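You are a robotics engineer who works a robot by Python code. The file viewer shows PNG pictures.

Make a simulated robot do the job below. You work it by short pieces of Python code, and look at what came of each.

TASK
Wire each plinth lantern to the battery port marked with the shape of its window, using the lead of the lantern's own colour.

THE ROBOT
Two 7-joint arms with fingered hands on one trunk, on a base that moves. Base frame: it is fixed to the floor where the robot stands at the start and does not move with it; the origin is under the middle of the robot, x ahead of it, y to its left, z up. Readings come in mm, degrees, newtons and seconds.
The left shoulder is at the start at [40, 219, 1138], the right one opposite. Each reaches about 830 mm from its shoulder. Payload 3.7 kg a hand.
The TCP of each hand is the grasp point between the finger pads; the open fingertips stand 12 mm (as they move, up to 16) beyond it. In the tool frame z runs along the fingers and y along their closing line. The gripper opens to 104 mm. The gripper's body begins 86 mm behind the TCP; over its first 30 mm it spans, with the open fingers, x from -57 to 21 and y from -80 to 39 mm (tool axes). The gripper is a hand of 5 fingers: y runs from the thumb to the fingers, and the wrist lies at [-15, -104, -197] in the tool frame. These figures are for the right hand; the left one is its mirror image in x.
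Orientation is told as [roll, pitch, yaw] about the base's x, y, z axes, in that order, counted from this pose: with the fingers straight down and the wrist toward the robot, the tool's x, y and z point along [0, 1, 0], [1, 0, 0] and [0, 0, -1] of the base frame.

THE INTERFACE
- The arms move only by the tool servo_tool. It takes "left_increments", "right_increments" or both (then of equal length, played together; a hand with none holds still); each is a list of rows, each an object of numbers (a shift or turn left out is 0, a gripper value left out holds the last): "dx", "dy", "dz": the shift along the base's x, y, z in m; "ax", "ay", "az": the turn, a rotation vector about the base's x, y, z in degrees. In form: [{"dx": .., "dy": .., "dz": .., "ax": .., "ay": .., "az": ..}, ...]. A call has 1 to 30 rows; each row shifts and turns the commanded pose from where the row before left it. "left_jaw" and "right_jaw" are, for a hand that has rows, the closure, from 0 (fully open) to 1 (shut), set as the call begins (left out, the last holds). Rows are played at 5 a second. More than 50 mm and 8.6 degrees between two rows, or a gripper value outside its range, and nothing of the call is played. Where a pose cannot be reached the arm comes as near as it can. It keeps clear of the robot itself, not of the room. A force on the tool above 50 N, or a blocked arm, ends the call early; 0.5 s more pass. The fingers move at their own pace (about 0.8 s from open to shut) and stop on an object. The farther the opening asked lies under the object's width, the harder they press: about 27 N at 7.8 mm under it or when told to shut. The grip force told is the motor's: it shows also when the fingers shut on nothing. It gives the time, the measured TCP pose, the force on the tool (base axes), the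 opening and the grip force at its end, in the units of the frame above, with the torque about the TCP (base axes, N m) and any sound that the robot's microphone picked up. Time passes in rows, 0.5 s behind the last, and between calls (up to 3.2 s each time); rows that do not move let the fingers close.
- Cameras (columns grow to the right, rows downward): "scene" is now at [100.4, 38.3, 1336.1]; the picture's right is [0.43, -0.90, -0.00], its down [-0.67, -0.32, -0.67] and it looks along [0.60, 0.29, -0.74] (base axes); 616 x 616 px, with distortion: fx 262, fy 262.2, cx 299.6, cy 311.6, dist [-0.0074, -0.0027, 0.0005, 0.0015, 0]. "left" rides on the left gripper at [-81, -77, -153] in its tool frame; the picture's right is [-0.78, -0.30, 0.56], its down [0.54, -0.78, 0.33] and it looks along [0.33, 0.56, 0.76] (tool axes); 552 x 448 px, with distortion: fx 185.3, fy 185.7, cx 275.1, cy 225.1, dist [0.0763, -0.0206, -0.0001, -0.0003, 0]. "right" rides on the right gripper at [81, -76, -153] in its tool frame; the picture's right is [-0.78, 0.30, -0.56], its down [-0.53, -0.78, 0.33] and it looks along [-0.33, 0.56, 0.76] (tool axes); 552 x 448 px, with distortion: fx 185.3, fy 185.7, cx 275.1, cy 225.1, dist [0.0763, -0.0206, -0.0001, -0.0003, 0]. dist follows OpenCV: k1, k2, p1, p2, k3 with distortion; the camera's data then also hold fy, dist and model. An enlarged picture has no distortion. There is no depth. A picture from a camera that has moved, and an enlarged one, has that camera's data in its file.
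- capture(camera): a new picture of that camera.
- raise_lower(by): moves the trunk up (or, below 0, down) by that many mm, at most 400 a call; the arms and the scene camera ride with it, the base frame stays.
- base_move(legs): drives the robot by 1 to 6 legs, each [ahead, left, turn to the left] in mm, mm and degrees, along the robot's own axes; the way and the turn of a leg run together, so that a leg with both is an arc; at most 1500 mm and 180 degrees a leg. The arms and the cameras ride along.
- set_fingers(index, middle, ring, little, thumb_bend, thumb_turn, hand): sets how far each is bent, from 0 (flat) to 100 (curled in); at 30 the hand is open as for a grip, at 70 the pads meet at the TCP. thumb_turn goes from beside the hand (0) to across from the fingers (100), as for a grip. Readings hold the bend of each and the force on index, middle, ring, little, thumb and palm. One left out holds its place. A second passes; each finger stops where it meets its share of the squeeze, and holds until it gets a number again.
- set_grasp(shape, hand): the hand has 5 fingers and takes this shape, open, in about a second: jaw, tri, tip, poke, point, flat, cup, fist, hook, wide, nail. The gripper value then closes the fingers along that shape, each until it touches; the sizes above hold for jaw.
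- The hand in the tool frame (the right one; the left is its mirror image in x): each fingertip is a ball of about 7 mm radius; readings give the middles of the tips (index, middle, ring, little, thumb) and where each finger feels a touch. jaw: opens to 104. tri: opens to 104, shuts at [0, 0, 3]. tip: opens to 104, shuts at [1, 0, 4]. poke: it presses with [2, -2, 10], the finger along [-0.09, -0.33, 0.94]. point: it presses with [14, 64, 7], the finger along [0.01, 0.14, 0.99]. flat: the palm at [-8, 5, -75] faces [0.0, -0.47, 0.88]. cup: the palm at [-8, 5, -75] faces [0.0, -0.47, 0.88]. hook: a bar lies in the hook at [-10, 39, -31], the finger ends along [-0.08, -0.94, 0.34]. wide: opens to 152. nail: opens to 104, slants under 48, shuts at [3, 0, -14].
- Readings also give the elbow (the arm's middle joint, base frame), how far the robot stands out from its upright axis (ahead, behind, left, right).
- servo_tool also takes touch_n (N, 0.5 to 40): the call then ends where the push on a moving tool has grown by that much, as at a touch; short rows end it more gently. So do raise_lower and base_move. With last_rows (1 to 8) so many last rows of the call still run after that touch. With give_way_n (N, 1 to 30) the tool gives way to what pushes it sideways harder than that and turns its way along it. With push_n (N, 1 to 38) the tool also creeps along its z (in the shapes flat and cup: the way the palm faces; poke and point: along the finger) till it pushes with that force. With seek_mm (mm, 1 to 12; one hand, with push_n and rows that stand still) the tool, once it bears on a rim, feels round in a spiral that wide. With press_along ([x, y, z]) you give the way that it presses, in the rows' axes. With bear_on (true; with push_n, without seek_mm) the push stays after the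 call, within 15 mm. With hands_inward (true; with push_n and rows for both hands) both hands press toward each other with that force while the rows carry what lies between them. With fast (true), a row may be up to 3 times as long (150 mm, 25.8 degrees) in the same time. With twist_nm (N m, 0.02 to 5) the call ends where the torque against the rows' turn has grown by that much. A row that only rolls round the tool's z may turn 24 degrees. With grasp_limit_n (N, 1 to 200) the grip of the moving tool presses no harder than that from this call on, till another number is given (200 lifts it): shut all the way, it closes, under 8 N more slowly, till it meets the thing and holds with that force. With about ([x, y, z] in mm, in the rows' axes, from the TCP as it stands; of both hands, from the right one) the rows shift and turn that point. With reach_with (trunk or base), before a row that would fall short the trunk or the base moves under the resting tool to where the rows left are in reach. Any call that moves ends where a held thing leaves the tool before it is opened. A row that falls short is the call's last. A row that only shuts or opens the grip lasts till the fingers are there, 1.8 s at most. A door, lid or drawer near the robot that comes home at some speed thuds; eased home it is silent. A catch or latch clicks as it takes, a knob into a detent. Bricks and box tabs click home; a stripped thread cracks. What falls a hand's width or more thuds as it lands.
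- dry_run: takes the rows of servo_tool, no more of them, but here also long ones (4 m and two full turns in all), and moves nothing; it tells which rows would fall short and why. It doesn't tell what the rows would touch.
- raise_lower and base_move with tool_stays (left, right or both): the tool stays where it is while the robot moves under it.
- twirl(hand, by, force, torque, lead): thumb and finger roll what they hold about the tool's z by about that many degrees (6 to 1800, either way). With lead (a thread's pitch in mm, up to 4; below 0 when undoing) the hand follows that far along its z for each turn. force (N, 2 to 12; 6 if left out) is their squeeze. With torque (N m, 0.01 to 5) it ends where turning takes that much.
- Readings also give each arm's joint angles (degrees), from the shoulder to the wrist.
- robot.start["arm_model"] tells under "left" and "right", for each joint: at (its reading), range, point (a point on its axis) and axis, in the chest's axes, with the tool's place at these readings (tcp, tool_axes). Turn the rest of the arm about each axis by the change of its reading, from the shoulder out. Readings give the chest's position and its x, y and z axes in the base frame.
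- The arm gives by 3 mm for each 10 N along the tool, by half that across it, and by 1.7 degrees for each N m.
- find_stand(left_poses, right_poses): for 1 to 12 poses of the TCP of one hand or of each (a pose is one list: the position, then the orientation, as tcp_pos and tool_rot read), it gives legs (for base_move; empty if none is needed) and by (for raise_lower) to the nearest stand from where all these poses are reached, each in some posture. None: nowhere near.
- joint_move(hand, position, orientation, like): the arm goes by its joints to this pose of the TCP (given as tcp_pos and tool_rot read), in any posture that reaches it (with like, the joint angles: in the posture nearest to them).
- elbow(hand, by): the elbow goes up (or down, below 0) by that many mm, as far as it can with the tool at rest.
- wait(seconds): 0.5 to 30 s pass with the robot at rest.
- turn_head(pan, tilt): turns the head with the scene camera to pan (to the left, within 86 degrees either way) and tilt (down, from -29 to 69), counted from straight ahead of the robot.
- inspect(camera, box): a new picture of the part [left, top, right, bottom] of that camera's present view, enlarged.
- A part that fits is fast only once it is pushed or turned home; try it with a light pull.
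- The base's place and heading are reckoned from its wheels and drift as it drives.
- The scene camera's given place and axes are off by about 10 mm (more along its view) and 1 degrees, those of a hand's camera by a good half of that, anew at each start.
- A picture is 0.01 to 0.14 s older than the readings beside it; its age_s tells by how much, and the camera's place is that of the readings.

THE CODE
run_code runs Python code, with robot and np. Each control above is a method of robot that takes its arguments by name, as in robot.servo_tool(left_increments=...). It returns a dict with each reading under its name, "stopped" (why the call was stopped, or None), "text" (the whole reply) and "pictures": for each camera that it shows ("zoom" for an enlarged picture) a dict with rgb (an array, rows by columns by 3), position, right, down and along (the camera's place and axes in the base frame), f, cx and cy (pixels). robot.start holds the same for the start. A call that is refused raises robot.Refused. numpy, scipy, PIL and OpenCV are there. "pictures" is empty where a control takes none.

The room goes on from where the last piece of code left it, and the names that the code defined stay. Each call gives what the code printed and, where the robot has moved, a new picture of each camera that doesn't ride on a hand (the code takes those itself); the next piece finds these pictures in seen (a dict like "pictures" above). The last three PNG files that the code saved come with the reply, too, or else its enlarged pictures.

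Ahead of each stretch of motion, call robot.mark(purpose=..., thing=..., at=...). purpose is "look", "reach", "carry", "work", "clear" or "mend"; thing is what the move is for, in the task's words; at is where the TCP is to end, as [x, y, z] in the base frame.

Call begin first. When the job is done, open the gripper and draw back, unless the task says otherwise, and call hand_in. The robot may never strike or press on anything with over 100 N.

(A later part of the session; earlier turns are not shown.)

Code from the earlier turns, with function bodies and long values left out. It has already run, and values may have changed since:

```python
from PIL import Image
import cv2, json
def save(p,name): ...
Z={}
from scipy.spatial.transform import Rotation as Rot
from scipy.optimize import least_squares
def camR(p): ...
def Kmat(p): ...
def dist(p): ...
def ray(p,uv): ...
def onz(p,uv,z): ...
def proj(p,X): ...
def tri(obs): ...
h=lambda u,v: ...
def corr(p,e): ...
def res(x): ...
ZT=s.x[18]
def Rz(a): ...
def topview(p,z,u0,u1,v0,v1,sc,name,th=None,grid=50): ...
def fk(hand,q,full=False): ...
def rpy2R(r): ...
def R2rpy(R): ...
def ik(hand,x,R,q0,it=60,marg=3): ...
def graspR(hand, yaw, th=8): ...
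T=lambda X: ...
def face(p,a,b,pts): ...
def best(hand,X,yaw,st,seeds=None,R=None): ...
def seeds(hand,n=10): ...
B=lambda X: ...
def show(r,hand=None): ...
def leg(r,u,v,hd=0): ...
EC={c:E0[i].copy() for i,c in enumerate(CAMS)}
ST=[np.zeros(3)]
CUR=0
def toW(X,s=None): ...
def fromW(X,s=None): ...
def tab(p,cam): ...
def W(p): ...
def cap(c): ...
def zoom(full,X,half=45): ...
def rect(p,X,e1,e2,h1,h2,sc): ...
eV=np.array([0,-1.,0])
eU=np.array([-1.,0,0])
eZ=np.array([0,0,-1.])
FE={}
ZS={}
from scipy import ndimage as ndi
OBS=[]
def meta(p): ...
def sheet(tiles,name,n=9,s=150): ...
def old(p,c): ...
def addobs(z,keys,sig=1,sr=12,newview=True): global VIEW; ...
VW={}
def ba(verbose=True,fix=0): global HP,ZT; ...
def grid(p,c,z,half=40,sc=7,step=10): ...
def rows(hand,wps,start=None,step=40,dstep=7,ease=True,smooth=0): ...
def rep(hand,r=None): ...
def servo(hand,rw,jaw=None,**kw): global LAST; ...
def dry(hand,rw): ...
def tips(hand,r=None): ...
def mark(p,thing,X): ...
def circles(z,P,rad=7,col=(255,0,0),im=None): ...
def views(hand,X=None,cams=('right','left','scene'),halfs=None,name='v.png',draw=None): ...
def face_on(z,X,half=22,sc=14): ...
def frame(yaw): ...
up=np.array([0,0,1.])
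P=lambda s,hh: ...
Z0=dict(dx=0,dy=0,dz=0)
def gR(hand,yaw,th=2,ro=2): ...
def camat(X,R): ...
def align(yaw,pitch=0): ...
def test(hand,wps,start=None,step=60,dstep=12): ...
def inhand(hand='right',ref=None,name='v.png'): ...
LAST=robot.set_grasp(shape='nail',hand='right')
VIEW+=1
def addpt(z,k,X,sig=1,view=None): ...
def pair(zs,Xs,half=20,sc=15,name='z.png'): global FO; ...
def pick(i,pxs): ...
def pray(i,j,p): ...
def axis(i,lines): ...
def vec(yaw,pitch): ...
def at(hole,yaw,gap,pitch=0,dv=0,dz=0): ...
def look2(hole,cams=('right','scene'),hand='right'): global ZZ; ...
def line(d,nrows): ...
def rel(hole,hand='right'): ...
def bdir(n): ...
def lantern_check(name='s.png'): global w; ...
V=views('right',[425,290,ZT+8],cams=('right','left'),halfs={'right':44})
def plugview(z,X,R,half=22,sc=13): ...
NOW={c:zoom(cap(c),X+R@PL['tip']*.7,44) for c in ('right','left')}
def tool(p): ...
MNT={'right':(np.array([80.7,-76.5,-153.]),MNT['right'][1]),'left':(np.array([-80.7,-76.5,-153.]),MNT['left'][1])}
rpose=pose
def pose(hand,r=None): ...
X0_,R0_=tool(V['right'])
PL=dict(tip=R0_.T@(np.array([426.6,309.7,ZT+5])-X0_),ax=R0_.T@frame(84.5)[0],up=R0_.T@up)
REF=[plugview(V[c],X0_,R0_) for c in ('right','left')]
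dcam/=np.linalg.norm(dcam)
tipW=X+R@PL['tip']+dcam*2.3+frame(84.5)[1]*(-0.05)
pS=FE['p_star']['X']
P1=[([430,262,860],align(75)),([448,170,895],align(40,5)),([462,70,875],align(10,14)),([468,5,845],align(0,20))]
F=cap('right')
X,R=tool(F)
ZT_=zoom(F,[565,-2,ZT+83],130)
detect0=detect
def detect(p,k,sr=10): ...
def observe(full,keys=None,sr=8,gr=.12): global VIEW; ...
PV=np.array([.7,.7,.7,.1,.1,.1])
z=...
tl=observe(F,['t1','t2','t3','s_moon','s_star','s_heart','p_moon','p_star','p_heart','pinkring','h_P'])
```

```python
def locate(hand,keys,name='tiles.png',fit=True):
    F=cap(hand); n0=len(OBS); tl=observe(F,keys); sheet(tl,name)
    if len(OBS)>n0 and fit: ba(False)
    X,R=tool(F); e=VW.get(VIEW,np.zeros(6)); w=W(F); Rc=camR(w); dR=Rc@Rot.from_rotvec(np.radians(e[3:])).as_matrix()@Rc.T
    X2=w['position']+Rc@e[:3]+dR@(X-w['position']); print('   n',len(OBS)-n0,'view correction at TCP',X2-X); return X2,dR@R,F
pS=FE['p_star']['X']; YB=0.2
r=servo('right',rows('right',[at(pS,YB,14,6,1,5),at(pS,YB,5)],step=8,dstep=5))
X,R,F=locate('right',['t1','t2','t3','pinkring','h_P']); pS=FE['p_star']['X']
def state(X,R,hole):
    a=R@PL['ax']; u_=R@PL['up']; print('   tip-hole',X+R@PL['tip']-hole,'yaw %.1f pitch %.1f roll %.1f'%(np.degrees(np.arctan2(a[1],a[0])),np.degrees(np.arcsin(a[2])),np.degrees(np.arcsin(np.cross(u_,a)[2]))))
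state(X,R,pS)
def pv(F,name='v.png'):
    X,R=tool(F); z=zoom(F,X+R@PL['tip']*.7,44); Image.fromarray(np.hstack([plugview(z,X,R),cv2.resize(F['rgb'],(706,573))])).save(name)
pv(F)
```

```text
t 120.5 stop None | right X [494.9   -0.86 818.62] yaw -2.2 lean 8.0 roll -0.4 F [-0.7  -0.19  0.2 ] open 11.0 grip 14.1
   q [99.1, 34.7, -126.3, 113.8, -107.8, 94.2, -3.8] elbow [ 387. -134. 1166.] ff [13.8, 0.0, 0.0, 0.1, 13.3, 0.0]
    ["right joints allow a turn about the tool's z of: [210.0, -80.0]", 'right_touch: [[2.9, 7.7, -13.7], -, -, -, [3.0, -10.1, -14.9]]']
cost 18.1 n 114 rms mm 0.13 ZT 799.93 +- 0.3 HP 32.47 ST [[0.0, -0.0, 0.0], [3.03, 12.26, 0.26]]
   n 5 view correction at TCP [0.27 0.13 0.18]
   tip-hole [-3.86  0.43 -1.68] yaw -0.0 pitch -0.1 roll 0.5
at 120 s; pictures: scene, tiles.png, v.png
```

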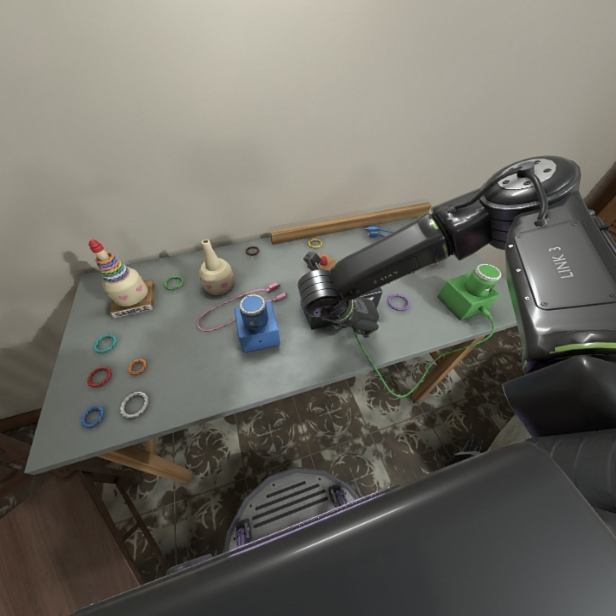

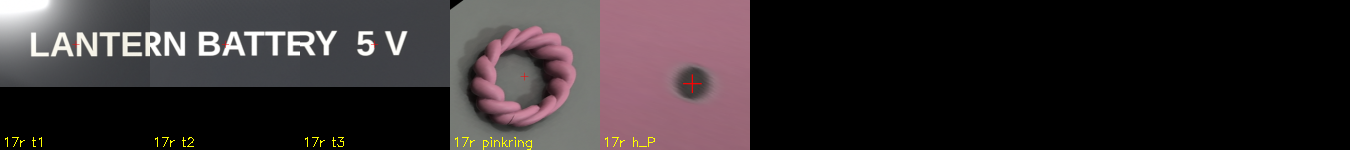

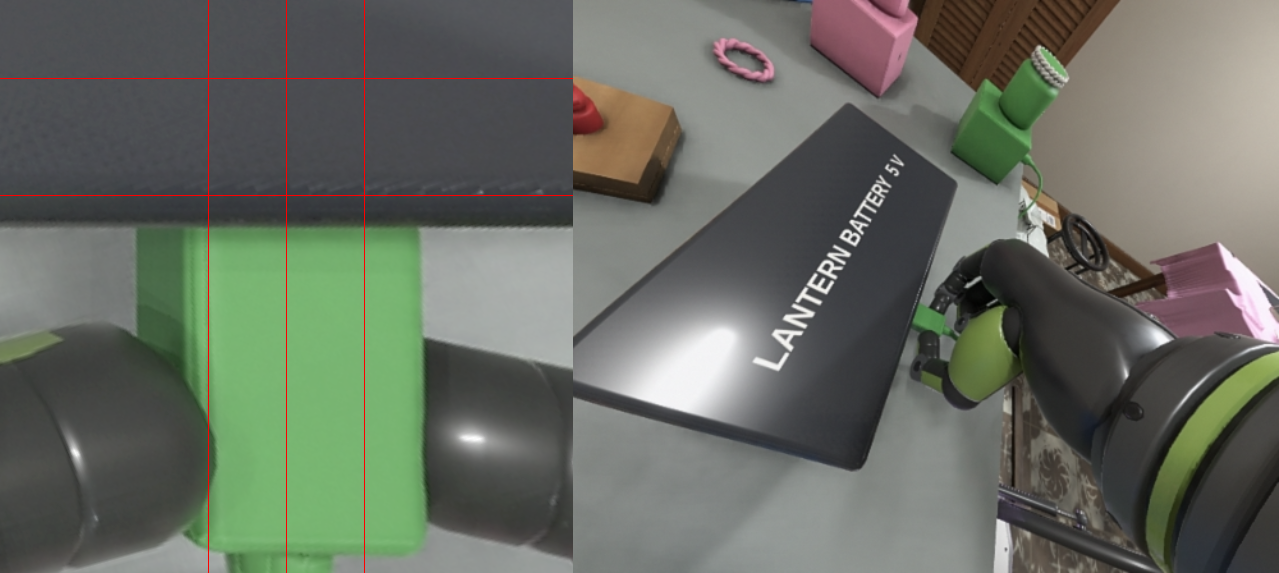

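```python
def fixPL(dl,dyaw,dn=0):
    lft=np.cross(PL['up'],PL['ax']); PL['tip']=PL['tip']+lft*dl+PL['ax']*dn; PL['ax']=Rot.from_rotvec(PL['up']*np.radians(dyaw)).apply(PL['ax'])
fixPL(1.3,1.7); n,l=frame(YB); mark('work','green lead, flat plug into the star port',at(pS,YB,-9)[0])
rw=rows('right',[at(pS,YB,3)],start=(X,R),step=1.5,ease=False)+line(n*8,7)
r=servo('right',rw,touch_n=5)
X,R,F=locate('right',['t1','t2','t3','pinkring','h_P'],fit=False); state(X,R,pS); pv(F)
```

```text
t 122.5 stop None | right X [500.41  -1.01 821.72] yaw -3.6 lean 8.1 roll 0.4 F [-3.22  0.14  0.6 ] open 11.1 grip 13.4
   q [98.9, 33.9, -125.9, 111.7, -106.8, 94.9, -3.8] elbow [ 386. -133. 1171.] ff [13.7, 0.0, 0.1, 0.0, 13.6, 0.0]
    ["right joints allow a turn about the tool's z of: [200.0, -130.0]", 'right_touch: [[2.9, 7.3, -14.0], -, -, -, [2.0, -9.8, -15.1]]']
   n 5 view correction at TCP [-0.  0.  0.]
   tip-hole [1.39 0.9  1.26] yaw 0.1 pitch -0.1 roll -0.3
at 123 s; pictures: scene, tiles.png, v.png
```

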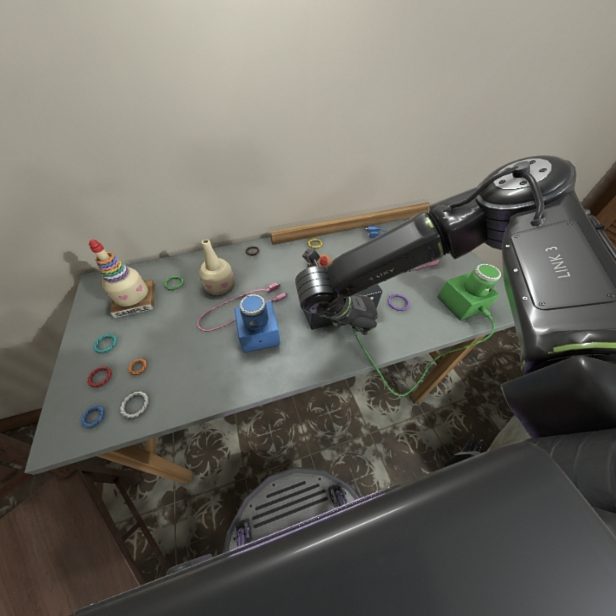

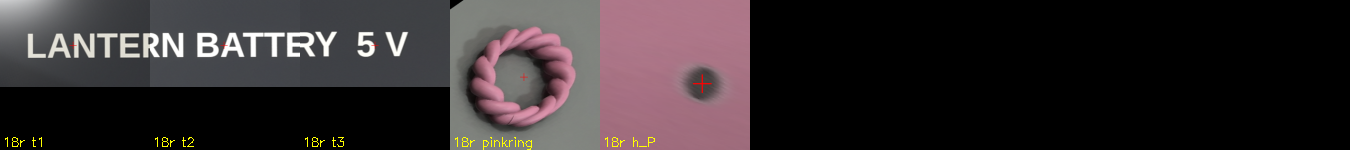

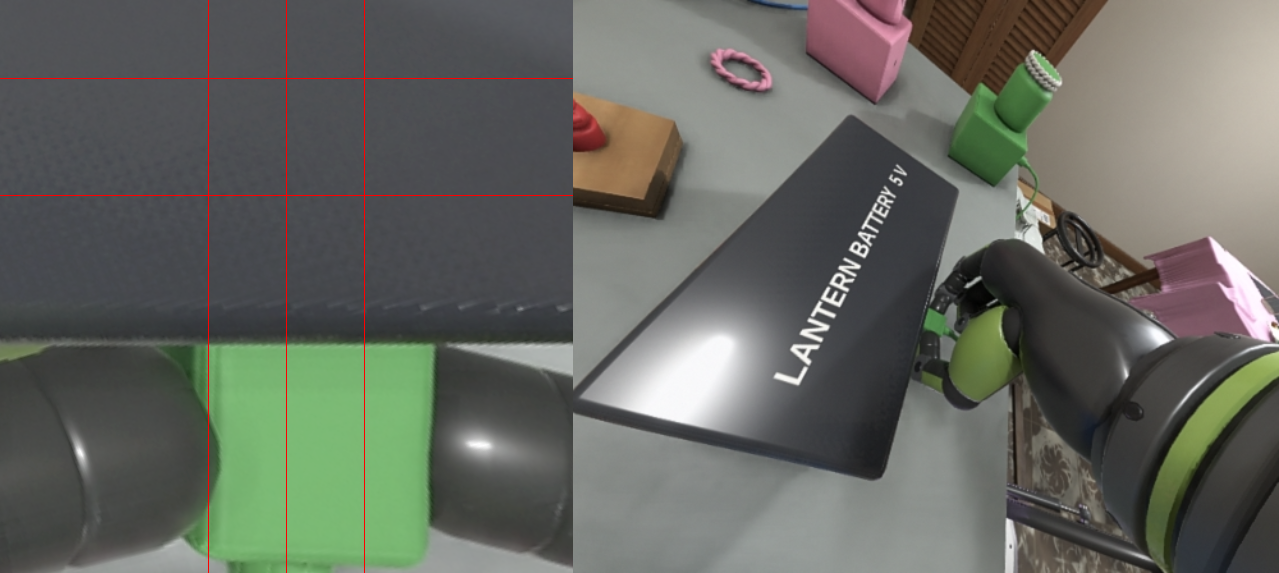

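```python
def fitview(view,pv_=(1.2,1.2,1.2,.1,.1,.1)):
    ob=[o for o in OBS if o['view']==view]
    def f(e,raw=False):
        out=[]
        for o in ob:
            ee=EC[o['cam']]+e; Xc=o['R'].T@(fromW(FE[o['k']]['X'],o['st'])-o['pos'])-ee[:3]; dep=np.linalg.norm(Xc); Xc=Rot.from_rotvec(-np.radians(ee[3:])).apply(Xc)
            d=(Xc[:2]/Xc[2]-o['n'])/np.sqrt(1+o['n']@o['n']); out+=list(d*dep if raw else d/np.hypot(.0006,(.35 if FE[o['k']].get('ring') else .15)/dep))
        return np.array(out) if raw else np.r_[out,e/np.array(pv_)]
    s=least_squares(f,np.zeros(6)); return s.x,f(s.x,True)
def refine(F,view):
    e,res_=fitview(view); X,R=tool(F); w=W(F); Rc=camR(w); dR=Rc@Rot.from_rotvec(np.radians(e[3:])).as_matrix()@Rc.T
    X2=w['position']+Rc@e[:3]+dR@(X-w['position']); print('   correction at TCP',X2-X,'res',np.abs(res_).max().round(2),len(res_)//2); return X2,dR@R
def locate(hand,keys,name='tiles.png',keep=False):
    F=cap(hand); n0=len(OBS); sheet(observe(F,keys),name)
    X,R=refine(F,VIEW) if len(OBS)>n0 else tool(F)
    if not keep: del OBS[n0:]
    return X,R,F
X,R=refine(F,VIEW); state(X,R,pS); OBS[:]=[o for o in OBS if o['view']!=VIEW]
Lc=cap('left'); print(proj(W(Lc),pS))
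```

```text
correction at TCP [ 0.88 -0.69 -0.56] res 0.3 5
   tip-hole [2.26 0.22 0.72] yaw 0.2 pitch -0.0 roll -0.3
[[597.15  61.38]]
at 123 s; pictures: none, as the robot has not moved
```

```python
def wiggle(n,l,adv,nrows,amp,dz0=0,dl0=0):
    out=[]; prev=np.zeros(3)
    for i in range(1,nrows+1):
        a=2*np.pi*i/4; A=amp if i<nrows else 0
        p=n*adv*i/nrows+l*(dl0+A*np.sin(a))+up*(dz0+A*np.cos(a)); out+=line(p-prev,1); prev=p
    return out
r=servo('right',wiggle(n,l,8,8,.7,-.7,-.2),touch_n=9,jaw=1.0,grasp_limit_n=17)
X,R,F=locate('right',['t1','t2','t3']); state(X,R,pS); pv(F); print('uncorrected',tool(F)[0])
```

```text
t 124.4 stop None | right X [504.7   -1.37 820.94] yaw -3.5 lean 8.1 roll 0.4 F [-12.14   0.93   0.9 ] open 11.7 grip 16.0
   q [98.7, 33.6, -125.9, 110.3, -106.8, 94.5, -4.9] elbow [ 389. -131. 1166.] ff [17.6, 0.0, 0.1, 0.0, 18.0, 0.0]
    ["right joints allow a turn about the tool's z of: [200.0, -130.0]", 'right_touch: [[3.0, 9.3, -14.0], -, -, -, [2.3, -8.9, -13.6]]']
   correction at TCP [ 0.87 -0.68 -0.71] res 0.03 3
   tip-hole [ 6.56 -0.1  -0.24] yaw 0.2 pitch -0.1 roll -0.3
uncorrected [504.7   -1.37 820.94]
at 124 s; pictures: scene, tiles.png, v.png
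```

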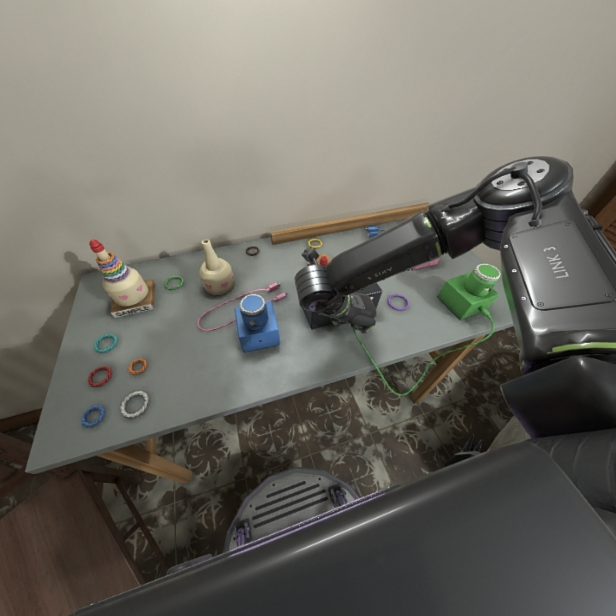

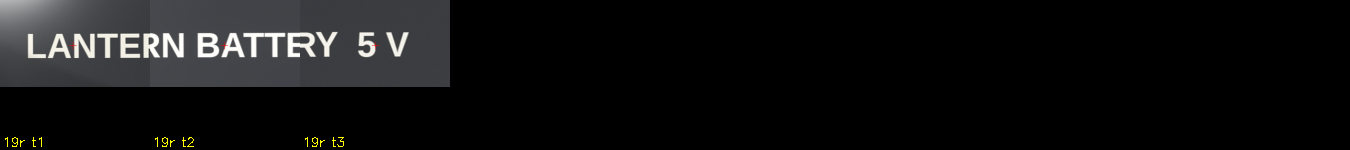

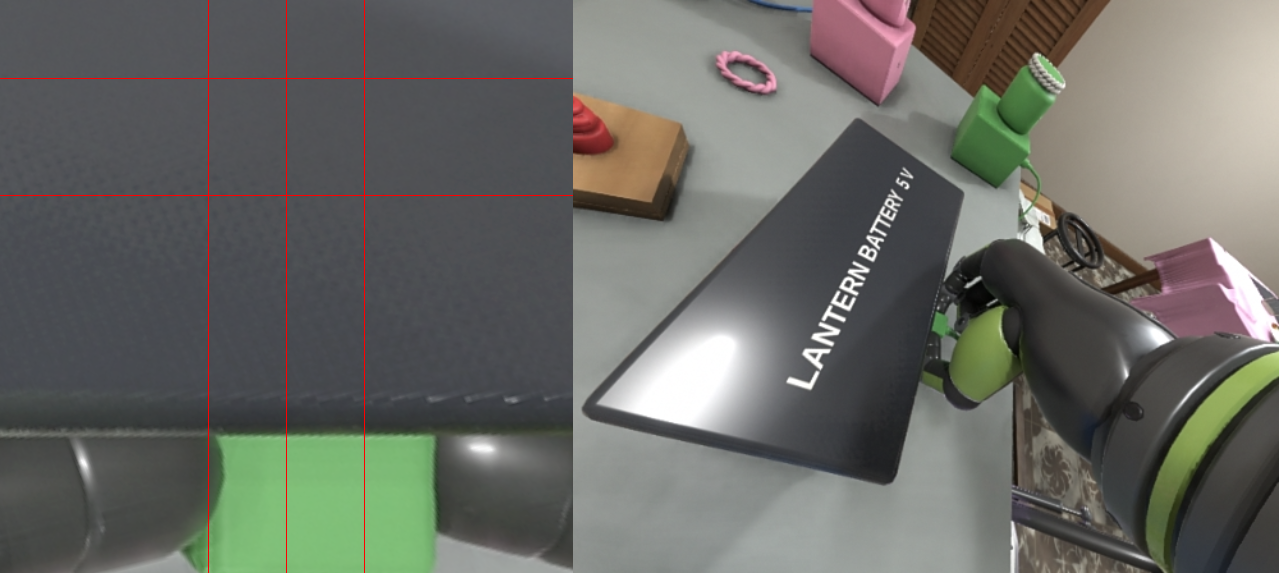

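```python
def depthview(F,X,R,hole,yaw,name='v.png'):
    # top view at the port's height, in port axes, with the refined camera pose
    X1,R1=tool(F); z=zoom(F,hole-frame(yaw)[0]*25,44); dR=R1@R.T; n,l=frame(yaw)
    im=rect(z,X1+dR@(hole-n*25-X),-dR@l,-dR@n,25,28,13).copy(); im=(255*(im/255.)**.8).astype(np.uint8); H_,W_=im.shape[:2]
    for d in (0,10,20,25,30,35,40,45,50):
        y=H_//2+(d-25)*13; cv2.line(im,(0,y),(W_,y),(255,0,0),1); cv2.putText(im,str(d),(2,y-2),0,.5,(255,255,0),1)
    for s_ in (-8,0,8): cv2.line(im,(W_//2+s_*13,0),(W_//2+s_*13,H_),(255,0,0),1)
    Image.fromarray(im).save(name)
depthview(F,X,R,pS,YB); print(LAST['right_fingertips'])
```

```text
[[3.1, 11.9, -14.5], [-8.2, -3.9, -58.3], [-24.6, -4.5, -66.3], [-37.5, -4.9, -69.8], [1.1, -13.3, -14.3]]
at 124 s; pictures: v.png
```

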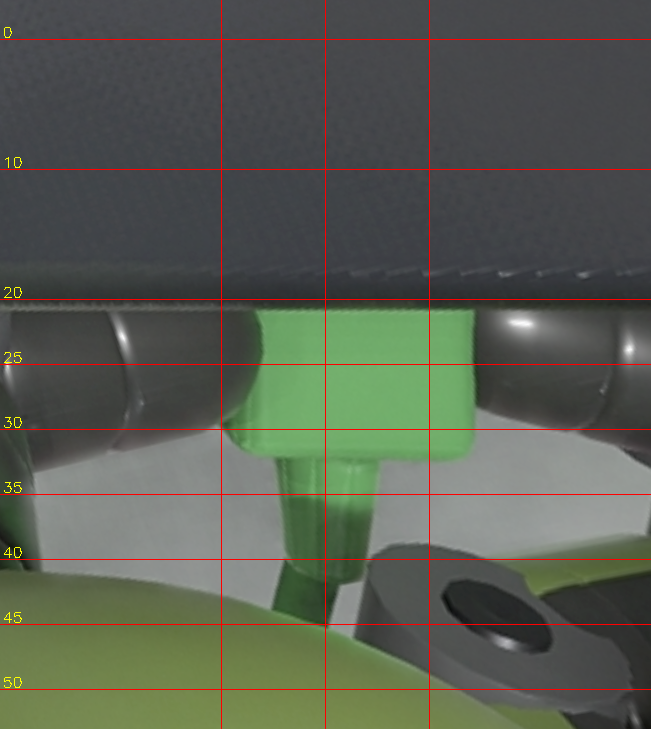

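```python
r=servo('right',wiggle(n,l,7,8,.5)+[Z0],touch_n=10,jaw=1.0,grasp_limit_n=22)
X,R,F=locate('right',['t1','t2','t3']); state(X,R,pS); depthview(F,X,R,pS,YB)
```

```text
t 126.4 stop None | right X [510.59  -2.7  820.49] yaw -3.6 lean 8.1 roll 0.5 F [-15.18  -0.26  -0.2 ] open 11.5 grip 21.8
   q [98.6, 33.2, -125.7, 109.0, -106.6, 94.4, -6.0] elbow [ 389. -129. 1167.] ff [20.3, 0.0, 0.0, 0.1, 19.7, 0.0]
    ["right joints allow a turn about the tool's z of: [200.0, -130.0]", 'heard: snap', 'right_touch: [[5.1, 9.1, -14.1], -, -, -, [2.4, -8.6, -13.8]]']
   correction at TCP [-1.34  0.3  -0.55] res 0.11 3
   tip-hole [10.24 -0.5  -0.53] yaw 0.0 pitch -0.1 roll -0.4
at 126 s; pictures: scene, tiles.png, v.png
```

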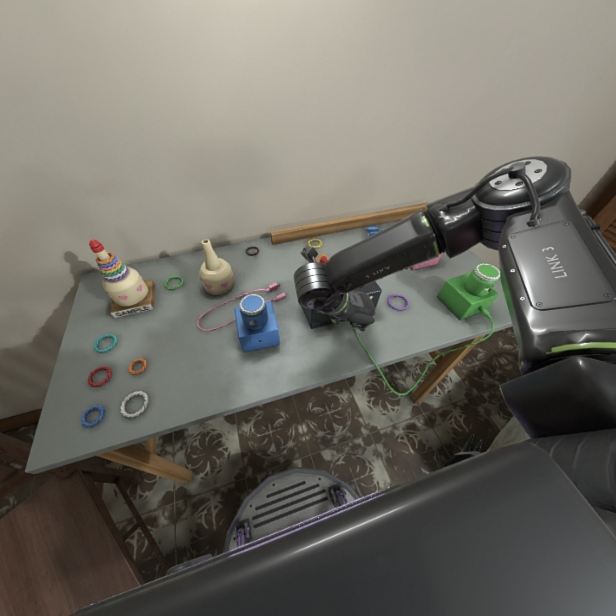

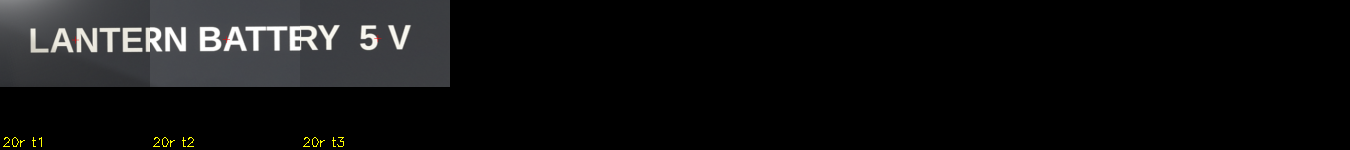

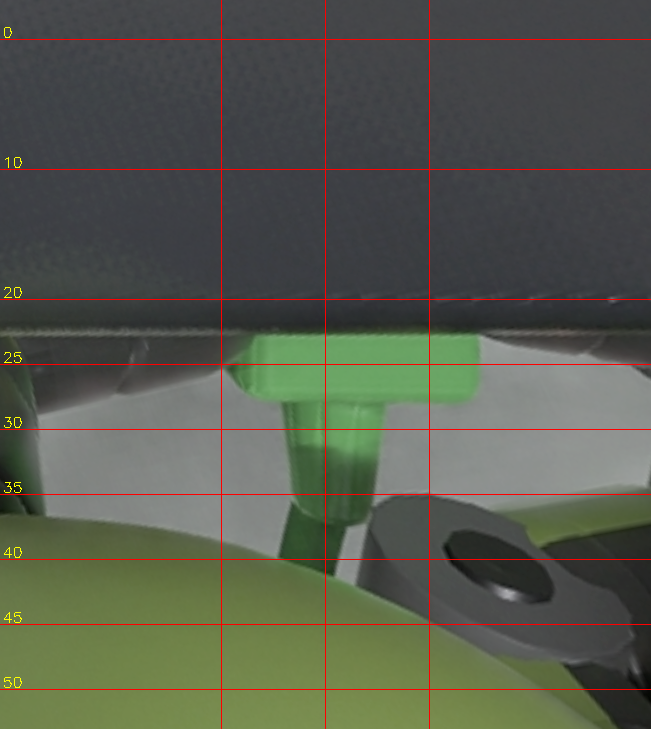

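```python
mark('work','green lead, flat plug: light pull',X-n*5)
r=servo('right',line(-n*8,4)+[Z0]*2)
fu=T(r['right_mean force'])[0] if 'right_mean force' in r else T(r['right_wrist_force'])[0]; print(fu)
if fu<2:
    r=servo('right',line(-n*min(4,(3-fu)*.55),2)+[Z0]*2)
X,R,F=locate('right',['t1','t2','t3']); state(X,R,pS); depthview(F,X,R,pS,YB)
```

```text
t 127.6 stop None | right X [509.18  -0.75 820.83] yaw -3.5 lean 8.2 roll 0.4 F [-3.39 -0.97 -0.4 ] open 11.5 grip 21.8
   q [98.6, 33.6, -125.7, 110.2, -107.0, 94.6, -5.1] elbow [ 388. -132. 1168.] ff [19.9, 0.0, 0.0, 0.0, 19.1, 0.0]
    ["right joints allow a turn about the tool's z of: [200.0, -130.0]", 'left_mean force: [0.13, 0.15, -0.15]', 'right_mean force: [-2.53, -2.12, -0.3]', 'right_touch: [[5.1, 8.8, -13.7], -, -, -, [5.0, -10.2, -13.9]]']
-3.075361761078426
t 128.5 stop None | right X [508.24  -1.68 820.42] yaw -3.3 lean 8.3 roll 0.3 F [0.1  1.23 0.2 ] open 10.9 grip 22.2
   q [98.7, 33.7, -125.7, 110.5, -107.1, 94.6, -4.9] elbow [ 389. -130. 1166.] ff [19.8, 0.0, 0.1, 0.1, 19.8, 0.0]
    ["right joints allow a turn about the tool's z of: [200.0, -130.0]", 'left_mean force: [-0.21, 0.18, 0.22]', 'right_mean force: [-0.37, 0.62, -0.72]', 'right_touch: [[4.8, 7.6, -13.8], -, -, -, [4.6, -10.2, -14.1]]']
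   correction at TCP [-2.01 -0.08 -0.6 ] res 0.19 3
   tip-hole [ 7.16  0.21 -0.53] yaw 0.3 pitch 0.1 roll -0.2
at 129 s; pictures: scene, tiles.png, v.png
```

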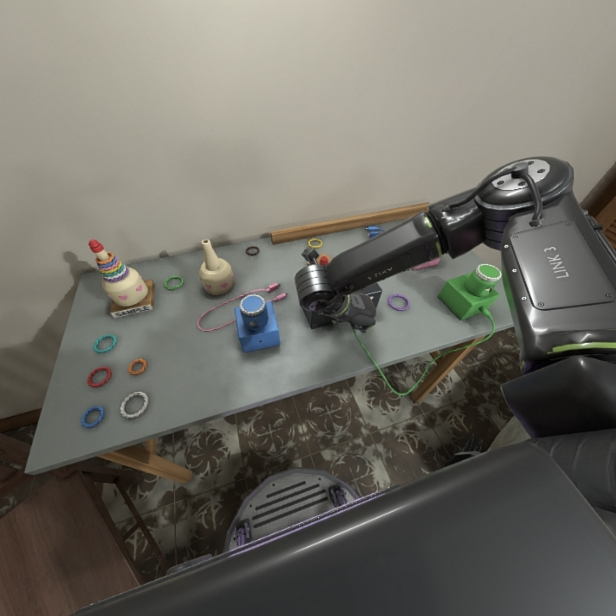

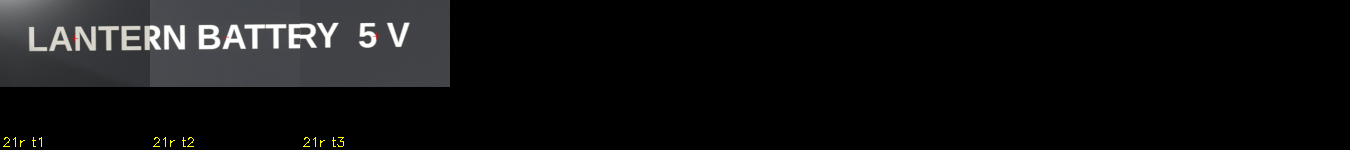

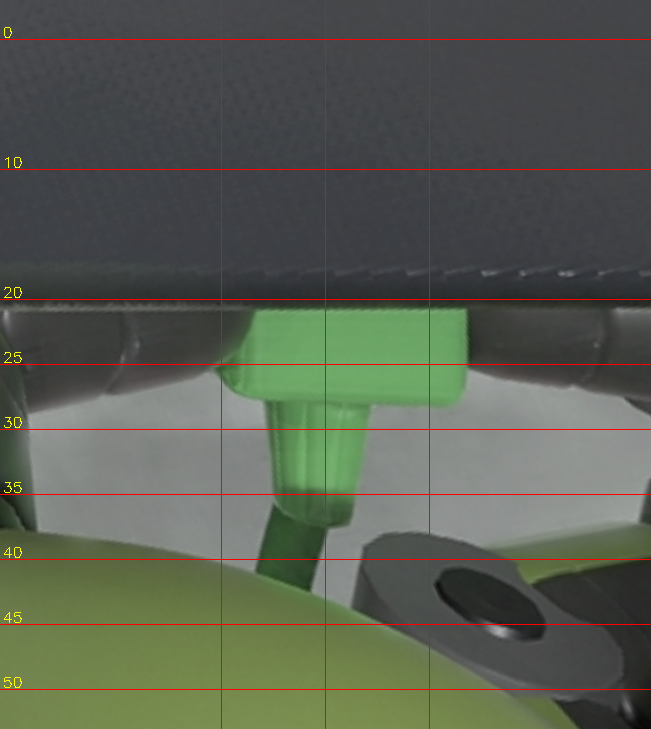

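```python
r=servo('right',line(-n*3,2)+[Z0]*2)
X,R,F=locate('right',['t1','t2','t3']); state(X,R,pS); depthview(F,X,R,pS,YB)
```

```text
t 129.4 stop None | right X [507.2   -1.99 819.77] yaw -3.3 lean 8.3 roll 0.3 F [ 4.25  2.26 -1.8 ] open 10.8 grip 21.7
   q [98.7, 33.8, -125.7, 110.9, -107.2, 94.7, -4.6] elbow [ 391. -133. 1167.] ff [19.2, 0.0, 0.0, 0.0, 20.9, 0.0]
    ["right joints allow a turn about the tool's z of: [200.0, -130.0]", 'left_mean force: [-0.37, -0.11, 0.11]', 'right_mean force: [3.29, 3.05, -1.05]', 'right_touch: [[4.2, 8.0, -13.8], -, -, -, [6.0, -9.7, -13.2]]']
   correction at TCP [-2.18  0.7   0.12] res 0.17 3
   tip-hole [ 5.97  0.7  -0.5 ] yaw 0.4 pitch 0.1 roll -0.2
at 129 s; pictures: scene, tiles.png, v.png
```

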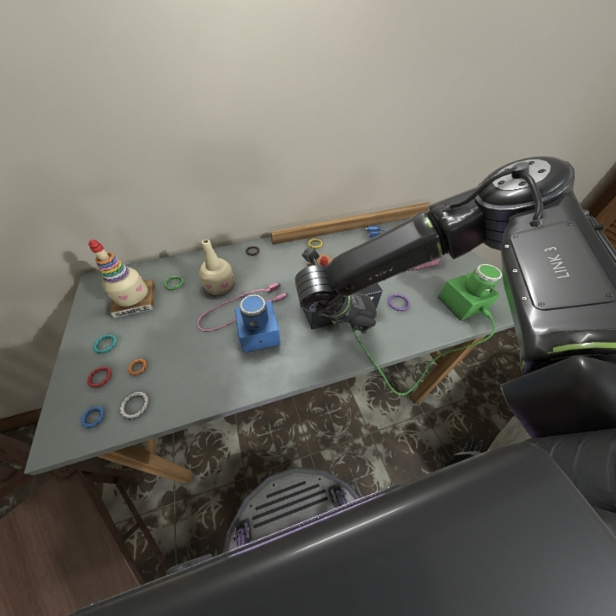

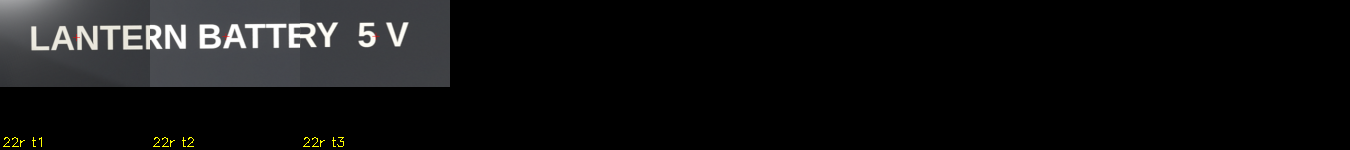

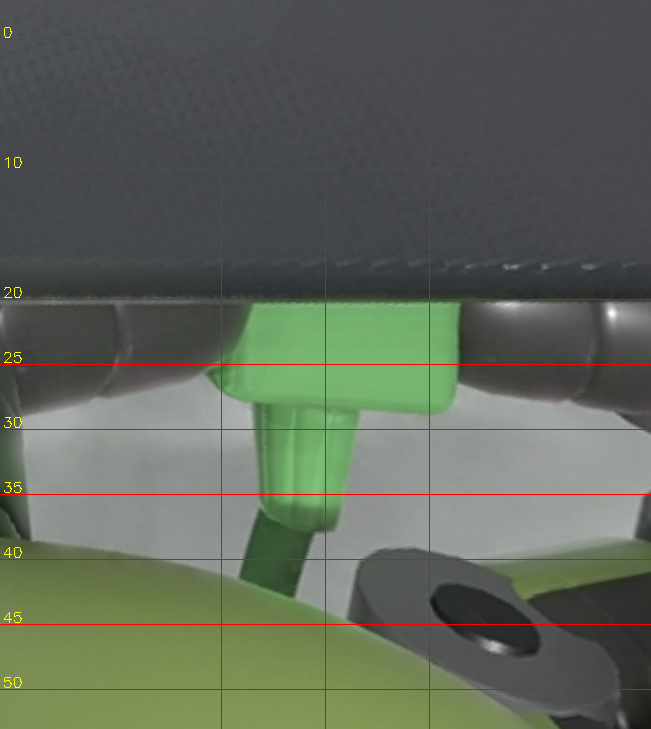

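```python
tasks={'Pb':([650,128,792],-76),'Ps':([612,-317,820],0),'PsV':([585,-305,860],0),'heart':([497,-57,820],0),'Bu':([817,-245,812],78),'moon':([497,53,820],0),'Bs':([482,217,820],-3),'Bb':([450,330,792],85),'PuL':([450,20,792],100)}
sd=[[78,-10,-106,104,-140,95,-53],[101,30,-124,118,-103,97,1],[41,100,-68,123,-136,77,-50],[110,20,-130,80,-90,80,80],[75,40,-75,60,-130,54,-125]]
def best2(X,yaw,st):
    u0,v0,ps,zc=st; Rb=Rz(ps); x=Rb.T@(np.array(X,float)-[u0,v0,zc]); R=Rb.T@graspR('right',yaw)
    out=[ik('right',x,R,q0,it=40) for q0 in sd]; out=[o for o in out if o[0][5]>0] or out
    out.sort(key=lambda o:(o[1]>3,-o[2] if o[1]<=3 else o[1])); return out[0]
print(T([LAST['robot x, y, heading'][0],LAST['robot x, y, heading'][1],0]))
for st in [(75,245,0,1138),(150,245,0,1138),(150,245,0,1230),(180,220,0,1138),(180,220,0,1230),(200,250,0,1230),(150,200,0,1190),(130,200,0,1138),(150,230,12,1200)]:
    s=''
    for k,(X_,y) in tasks.items():
        q,e,m,P=best2(X_,y,st); s+=f' {k}:'+(f'm{m:.0f}' if e<3 else f'X{e:.0f}')
        if k=='Pb': qq=q
    print(st,s,qq.round(0))
S=cap('scene'); ZP=zoom(S,[680,140,ZT+5],48); ZB=zoom(S,[840,-250,ZT+5],48)
Image.fromarray(np.hstack([grid(ZP,(672,140),ZT+6,44,7),grid(ZB,(840,-250),ZT+6,44,7)])).save('gp.png')
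```

```text
[ 75.99 246.55   0.  ]
(75, 245, 0, 1138)  Pb:X62 Ps:m38 PsV:m34 heart:m17 Bu:X97 moon:m19 Bs:m17 Bb:m23 PuL:m13 [ 78. -12. -94.   5. -95. 112.   6.]
(150, 245, 0, 1138)  Pb:m7 Ps:m32 PsV:m30 heart:m13 Bu:m5 moon:m19 Bs:m17 Bb:m15 PuL:X18 [  80.   -1. -109.   33.  -73.  108.   23.]
(150, 245, 0, 1230)  Pb:X20 Ps:m29 PsV:m28 heart:m18 Bu:X50 moon:m19 Bs:m17 Bb:m12 PuL:m9 [ 67. -14. -97.   5. -94. 104.   8.]
(180, 220, 0, 1138)  Pb:m10 Ps:m30 PsV:m26 heart:m9 Bu:m5 moon:m17 Bs:m11 Bb:m8 PuL:X83 [  82.    1. -111.   46.  -68.  105.   33.]
(180, 220, 0, 1230)  Pb:m12 Ps:m26 PsV:m25 heart:m16 Bu:m5 moon:m19 Bs:m12 Bb:m11 PuL:m7 [  67.   -9. -102.   20.  -86.  103.   20.]
(200, 250, 0, 1230)  Pb:m16 Ps:m25 PsV:m25 heart:m14 Bu:m10 moon:m17 Bs:m16 Bb:m12 PuL:m11 [  70.    4. -107.   44.  -79.   99.   30.]
(150, 200, 0, 1190)  Pb:X24 Ps:m30 PsV:m30 heart:m16 Bu:X18 moon:m20 Bs:m10 Bb:m10 PuL:X26 [ 71.  -8. -94.  25. -91. 108.  23.]
(130, 200, 0, 1138)  Pb:X21 Ps:m33 PsV:m26 heart:m16 Bu:X34 moon:m20 Bs:m11 Bb:m11 PuL:X4 [ 76. -18. -99.   5. -87. 112.  12.]
(150, 230, 12, 1200)  Pb:m15 Ps:m29 PsV:m31 heart:m12 Bu:X65 moon:m16 Bs:m20 Bb:m19 PuL:X235 [  75.   15. -108.   47.  -74.  100.   32.]
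at 129 s; pictures: gp.png
```

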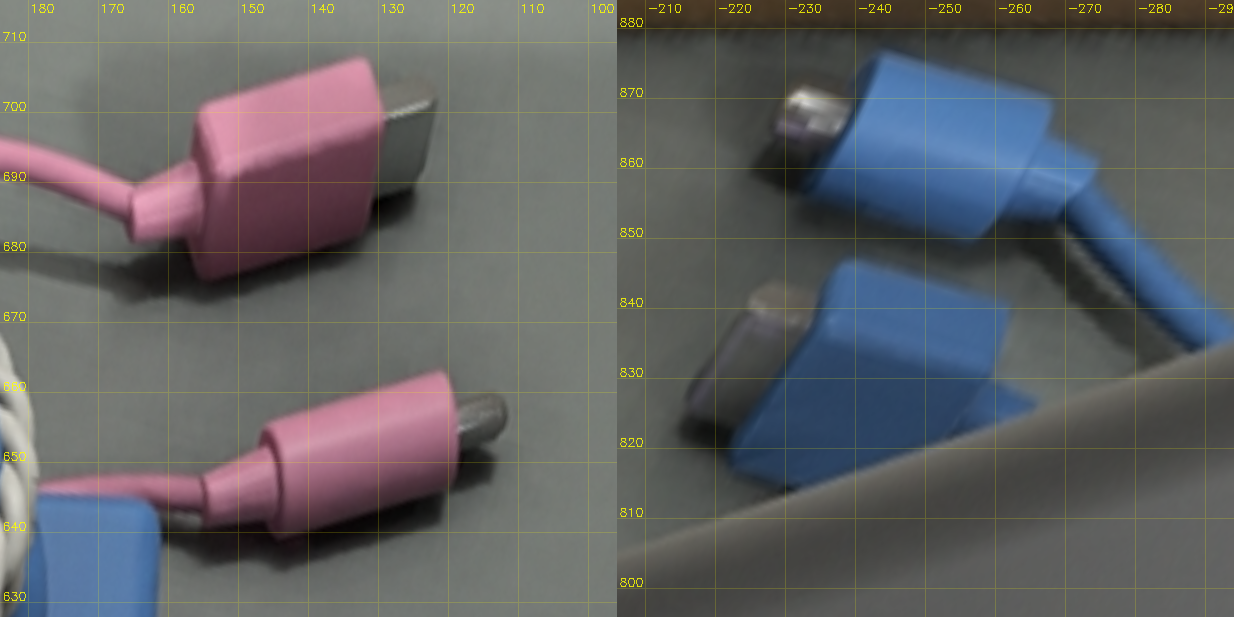

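```python
X,R=pose('right')
P1=[(X+[-6,0,20],None),(X+[-12,-5,85],None),([540,-120,960],gR('right',20,4,0)),([655,-215,965],gR('right',76,0,0))]
test('right',P1)
mark('clear','green lead, flat plug',X+[-12,-5,85])
r=servo('right',[Z0]*3+rows('right',P1[:1],step=10,ease=False),jaw=0.70)
mark('reach','blue lead, flat plug',[826,-240,796])
r=servo('right',rows('right',P1[1:],step=32,dstep=7,smooth=1),jaw=0.81)
S=cap('scene'); z=zoom(S,[500,0,ZT+32],50); save(z,'s.png')
```

```text
9 every row is in reach
t 132.5 stop None | right X [498.09  -1.29 841.46] yaw -3.6 lean 8.2 roll 0.3 F [-0.6  -0.22  0.  ] open 32.9 grip 0.0
   q [101.2, 35.3, -124.6, 114.2, -105.2, 96.8, -4.2] elbow [ 381. -141. 1178.] ff [0.0, 0.0, 0.0, 0.0, 0.1, 0.0]
    ["right joints allow a turn about the tool's z of: [210.0, -130.0]"]
t 136.5 stop None | right X [ 655.8  -213.74  964.35] yaw 75.8 lean 0.1 roll -0.1 F [-0.32  0.   -0.9 ] open 19.9 grip 0.1
   q [114.0, 64.6, -120.1, 80.3, -98.9, 51.6, -145.2] elbow [ 262. -247. 1190.] ff [0.0, 0.0, 0.1, 0.0, 0.0, 0.0]
    ["right joints allow a turn about the tool's z of: [110.0, -10.0]"]
at 137 s; pictures: scene, s.png
```

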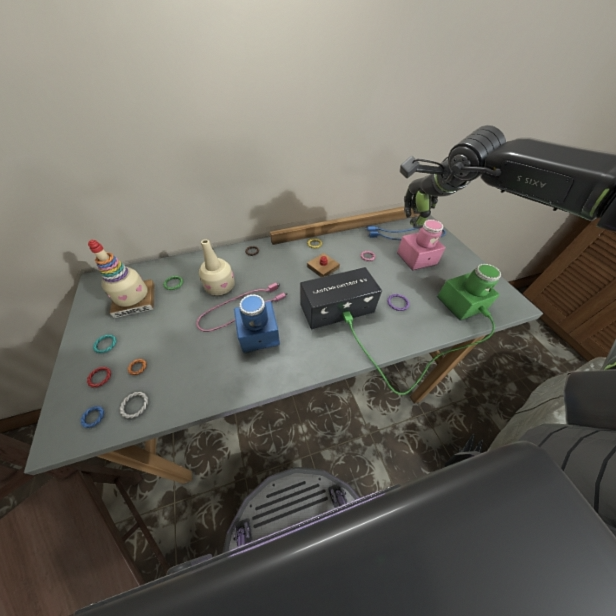

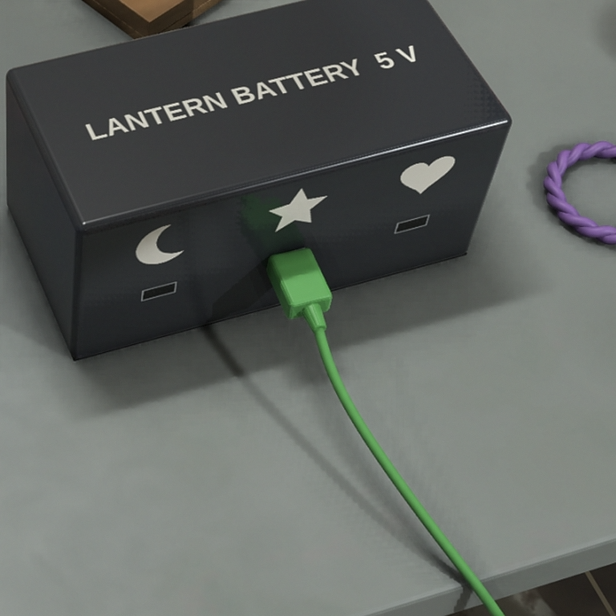

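```python
L=leg(LAST,185,218); print(L)
LAST=robot.base_move(legs=[L]); show(LAST)
ST.append(ST[CUR].copy()); CUR=len(ST)-1
STATIC=['purple','pinkring','yellow','brown','greenring','teal','red','orange','bluering','white','h_B','h_P']
BAT=['t1','t2','t3','s_moon','s_star','s_heart','p_moon','p_heart','p_star']
def resid(o,X,e=np.zeros(6)):
    ee=EC[o['cam']]+e; Xc=o['R'].T@(fromW(X,o['st'])-o['pos'])-ee[:3]; dep=np.linalg.norm(Xc); Xc=Rot.from_rotvec(-np.radians(ee[3:])).apply(Xc)
    d=(Xc[:2]/Xc[2]-o['n'])/np.sqrt(1+o['n']@o['n']); return d*dep
def fitstance(ob):
    def f(x):
        ST[CUR]=x.copy(); return np.concatenate([resid(o,FE[o['k']]['X']) for o in ob])
    s=least_squares(f,ST[CUR].copy(),loss='soft_l1',f_scale=.6); r_=f(s.x); print('stance',s.x,[(o['cam'][0],o['k'],round(float(np.linalg.norm(r_[2*i:2*i+2])),1)) for i,o in enumerate(ob)])
def fitgroup(keys,ob):
    c_=np.mean([FE[k]['X'] for k in keys],0); mv=lambda X,x:(X-c_)@Rz(x[2]).T+c_+[x[0],x[1],0]
    f=lambda x: np.r_[np.concatenate([resid(o,mv(FE[o['k']]['X'],x)) for o in ob]),x[2]*.05]
    s=least_squares(f,np.zeros(3),loss='soft_l1',f_scale=.6); print('moved by',s.x,'res',np.abs(f(s.x)).max().round(2))
    for k in keys: FE[k]['X']=mv(FE[k]['X'],s.x)
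n0=len(OBS); S=cap('scene'); F=cap('right'); Lc=cap('left')
tl=observe(S,STATIC,sr=14)+observe(F,STATIC,sr=14)+observe(Lc,STATIC,sr=14); sheet(tl,'tiles.png'); fitstance(OBS[n0:]); save(F,'f.png')
```

```text
[108.95085997290808, -28.772974327096957, -0.23729598001774121]
t 138.2 stopped None base [109.3, 269.9, 18.6]
left T [ 488.97  521.45 1135.1 ] rot [0.0, 0.2, 18.6] F [ 0.85 -0.29  0.2 ] open 103.8 grip 0.0 q [19.3, 100.1, 28.4, 135.8, 104.3, -90.3, 49.8]
right T [ 766.5  -248.44  964.1 ] rot [0.0, 0.2, 4.3] F [-0.03  0.85  0.8 ] open 19.9 grip 0.1 q [114.0, 64.5, -120.1, 80.3, -98.9, 51.7, -145.2]
stance [-3.14  1.37  0.12] [('s', 'purple', 0.2), ('s', 'pinkring', 0.4), ('s', 'yellow', 0.1), ('s', 'brown', 0.2), ('s', 'greenring', 0.2), ('s', 'teal', 0.3), ('s', 'red', 0.3), ('s', 'orange', 0.2), ('s', 'bluering', 0.5), ('s', 'white', 0.5), ('s', 'h_B', 0.2), ('s', 'h_P', 0.4), ('r', 'pinkring', 2.2), ('r', 'yellow', 2.5), ('l', 'yellow', 0.1), ('l', 'brown', 0.3), ('l', 'greenring', 0.4), ('l', 'teal', 0.6), ('l', 'red', 0.4), ('l', 'orange', 0.4), ('l', 'bluering', 0.4), ('l', 'white', 0.3)]
at 138 s; pictures: scene, tiles.png, f.png
```

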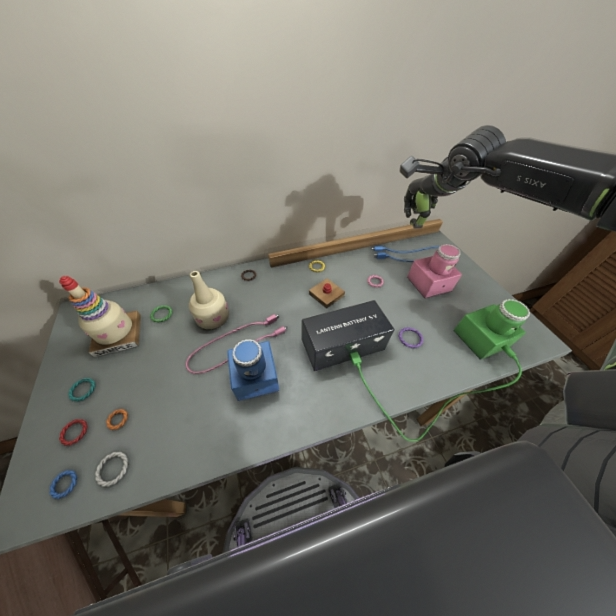

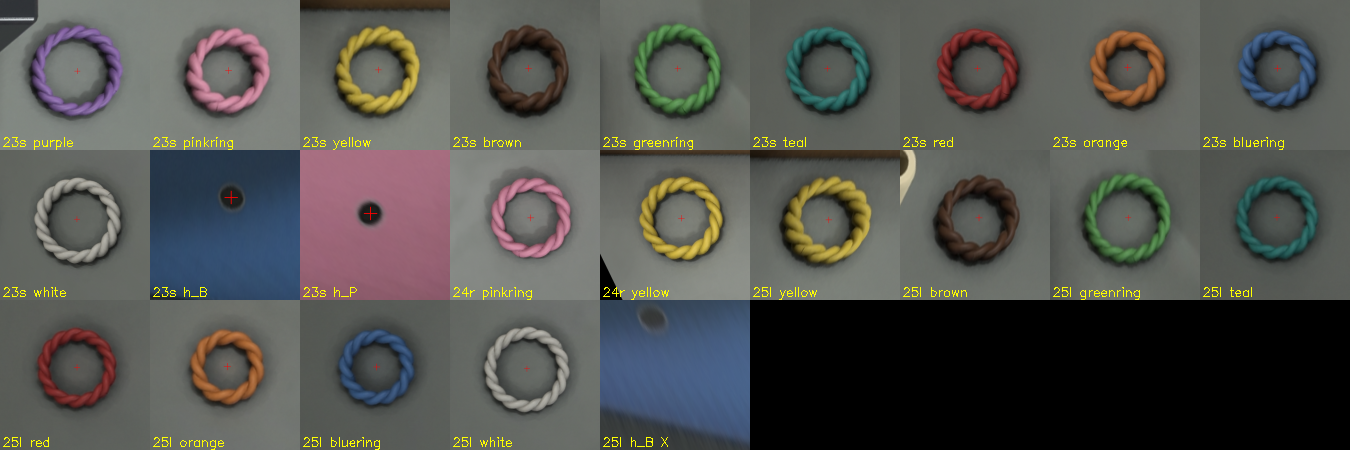

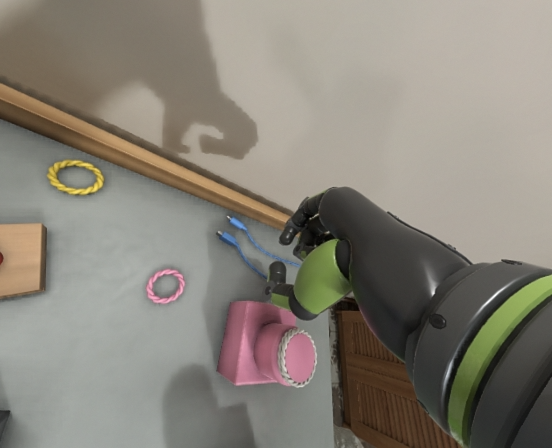

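```python
vR=24; del_=[o for o in OBS[n0:]]
n1=len(OBS); sheet(observe(S,[k for k in BAT if k!='p_star']),'tiles.png'); fitgroup(BAT,OBS[n1:]); del OBS[n1:]; print(FE['p_moon']['X'],FE['p_heart']['X'])
def shifted(z,e):
    q=corr(z,e); return q
eR,_=fitview(vR); print(eR)
zr=shifted(zoom(F,[850,-245,ZT+8],50),eR); zs=zoom(S,[850,-245,ZT+8],48)
Image.fromarray(np.hstack([grid(zr,(860,-245),ZT+8,60,6),grid(zs,(860,-245),ZT+8,60,6)])).save('gp.png'); print(W(zr)['position'],W(zs)['position'])
```

```text
moved by [ 1.78 -0.23  0.24] res 0.13
[526.75  52.77 832.41] [527.61 -57.04 832.39]
[-0.92  0.41 -1.13 -0.02 -0.05  0.01]
[ 705.01 -144.24 1115.  ] [ 288.27  192.75 1338.01]
at 138 s; pictures: tiles.png, gp.png
```

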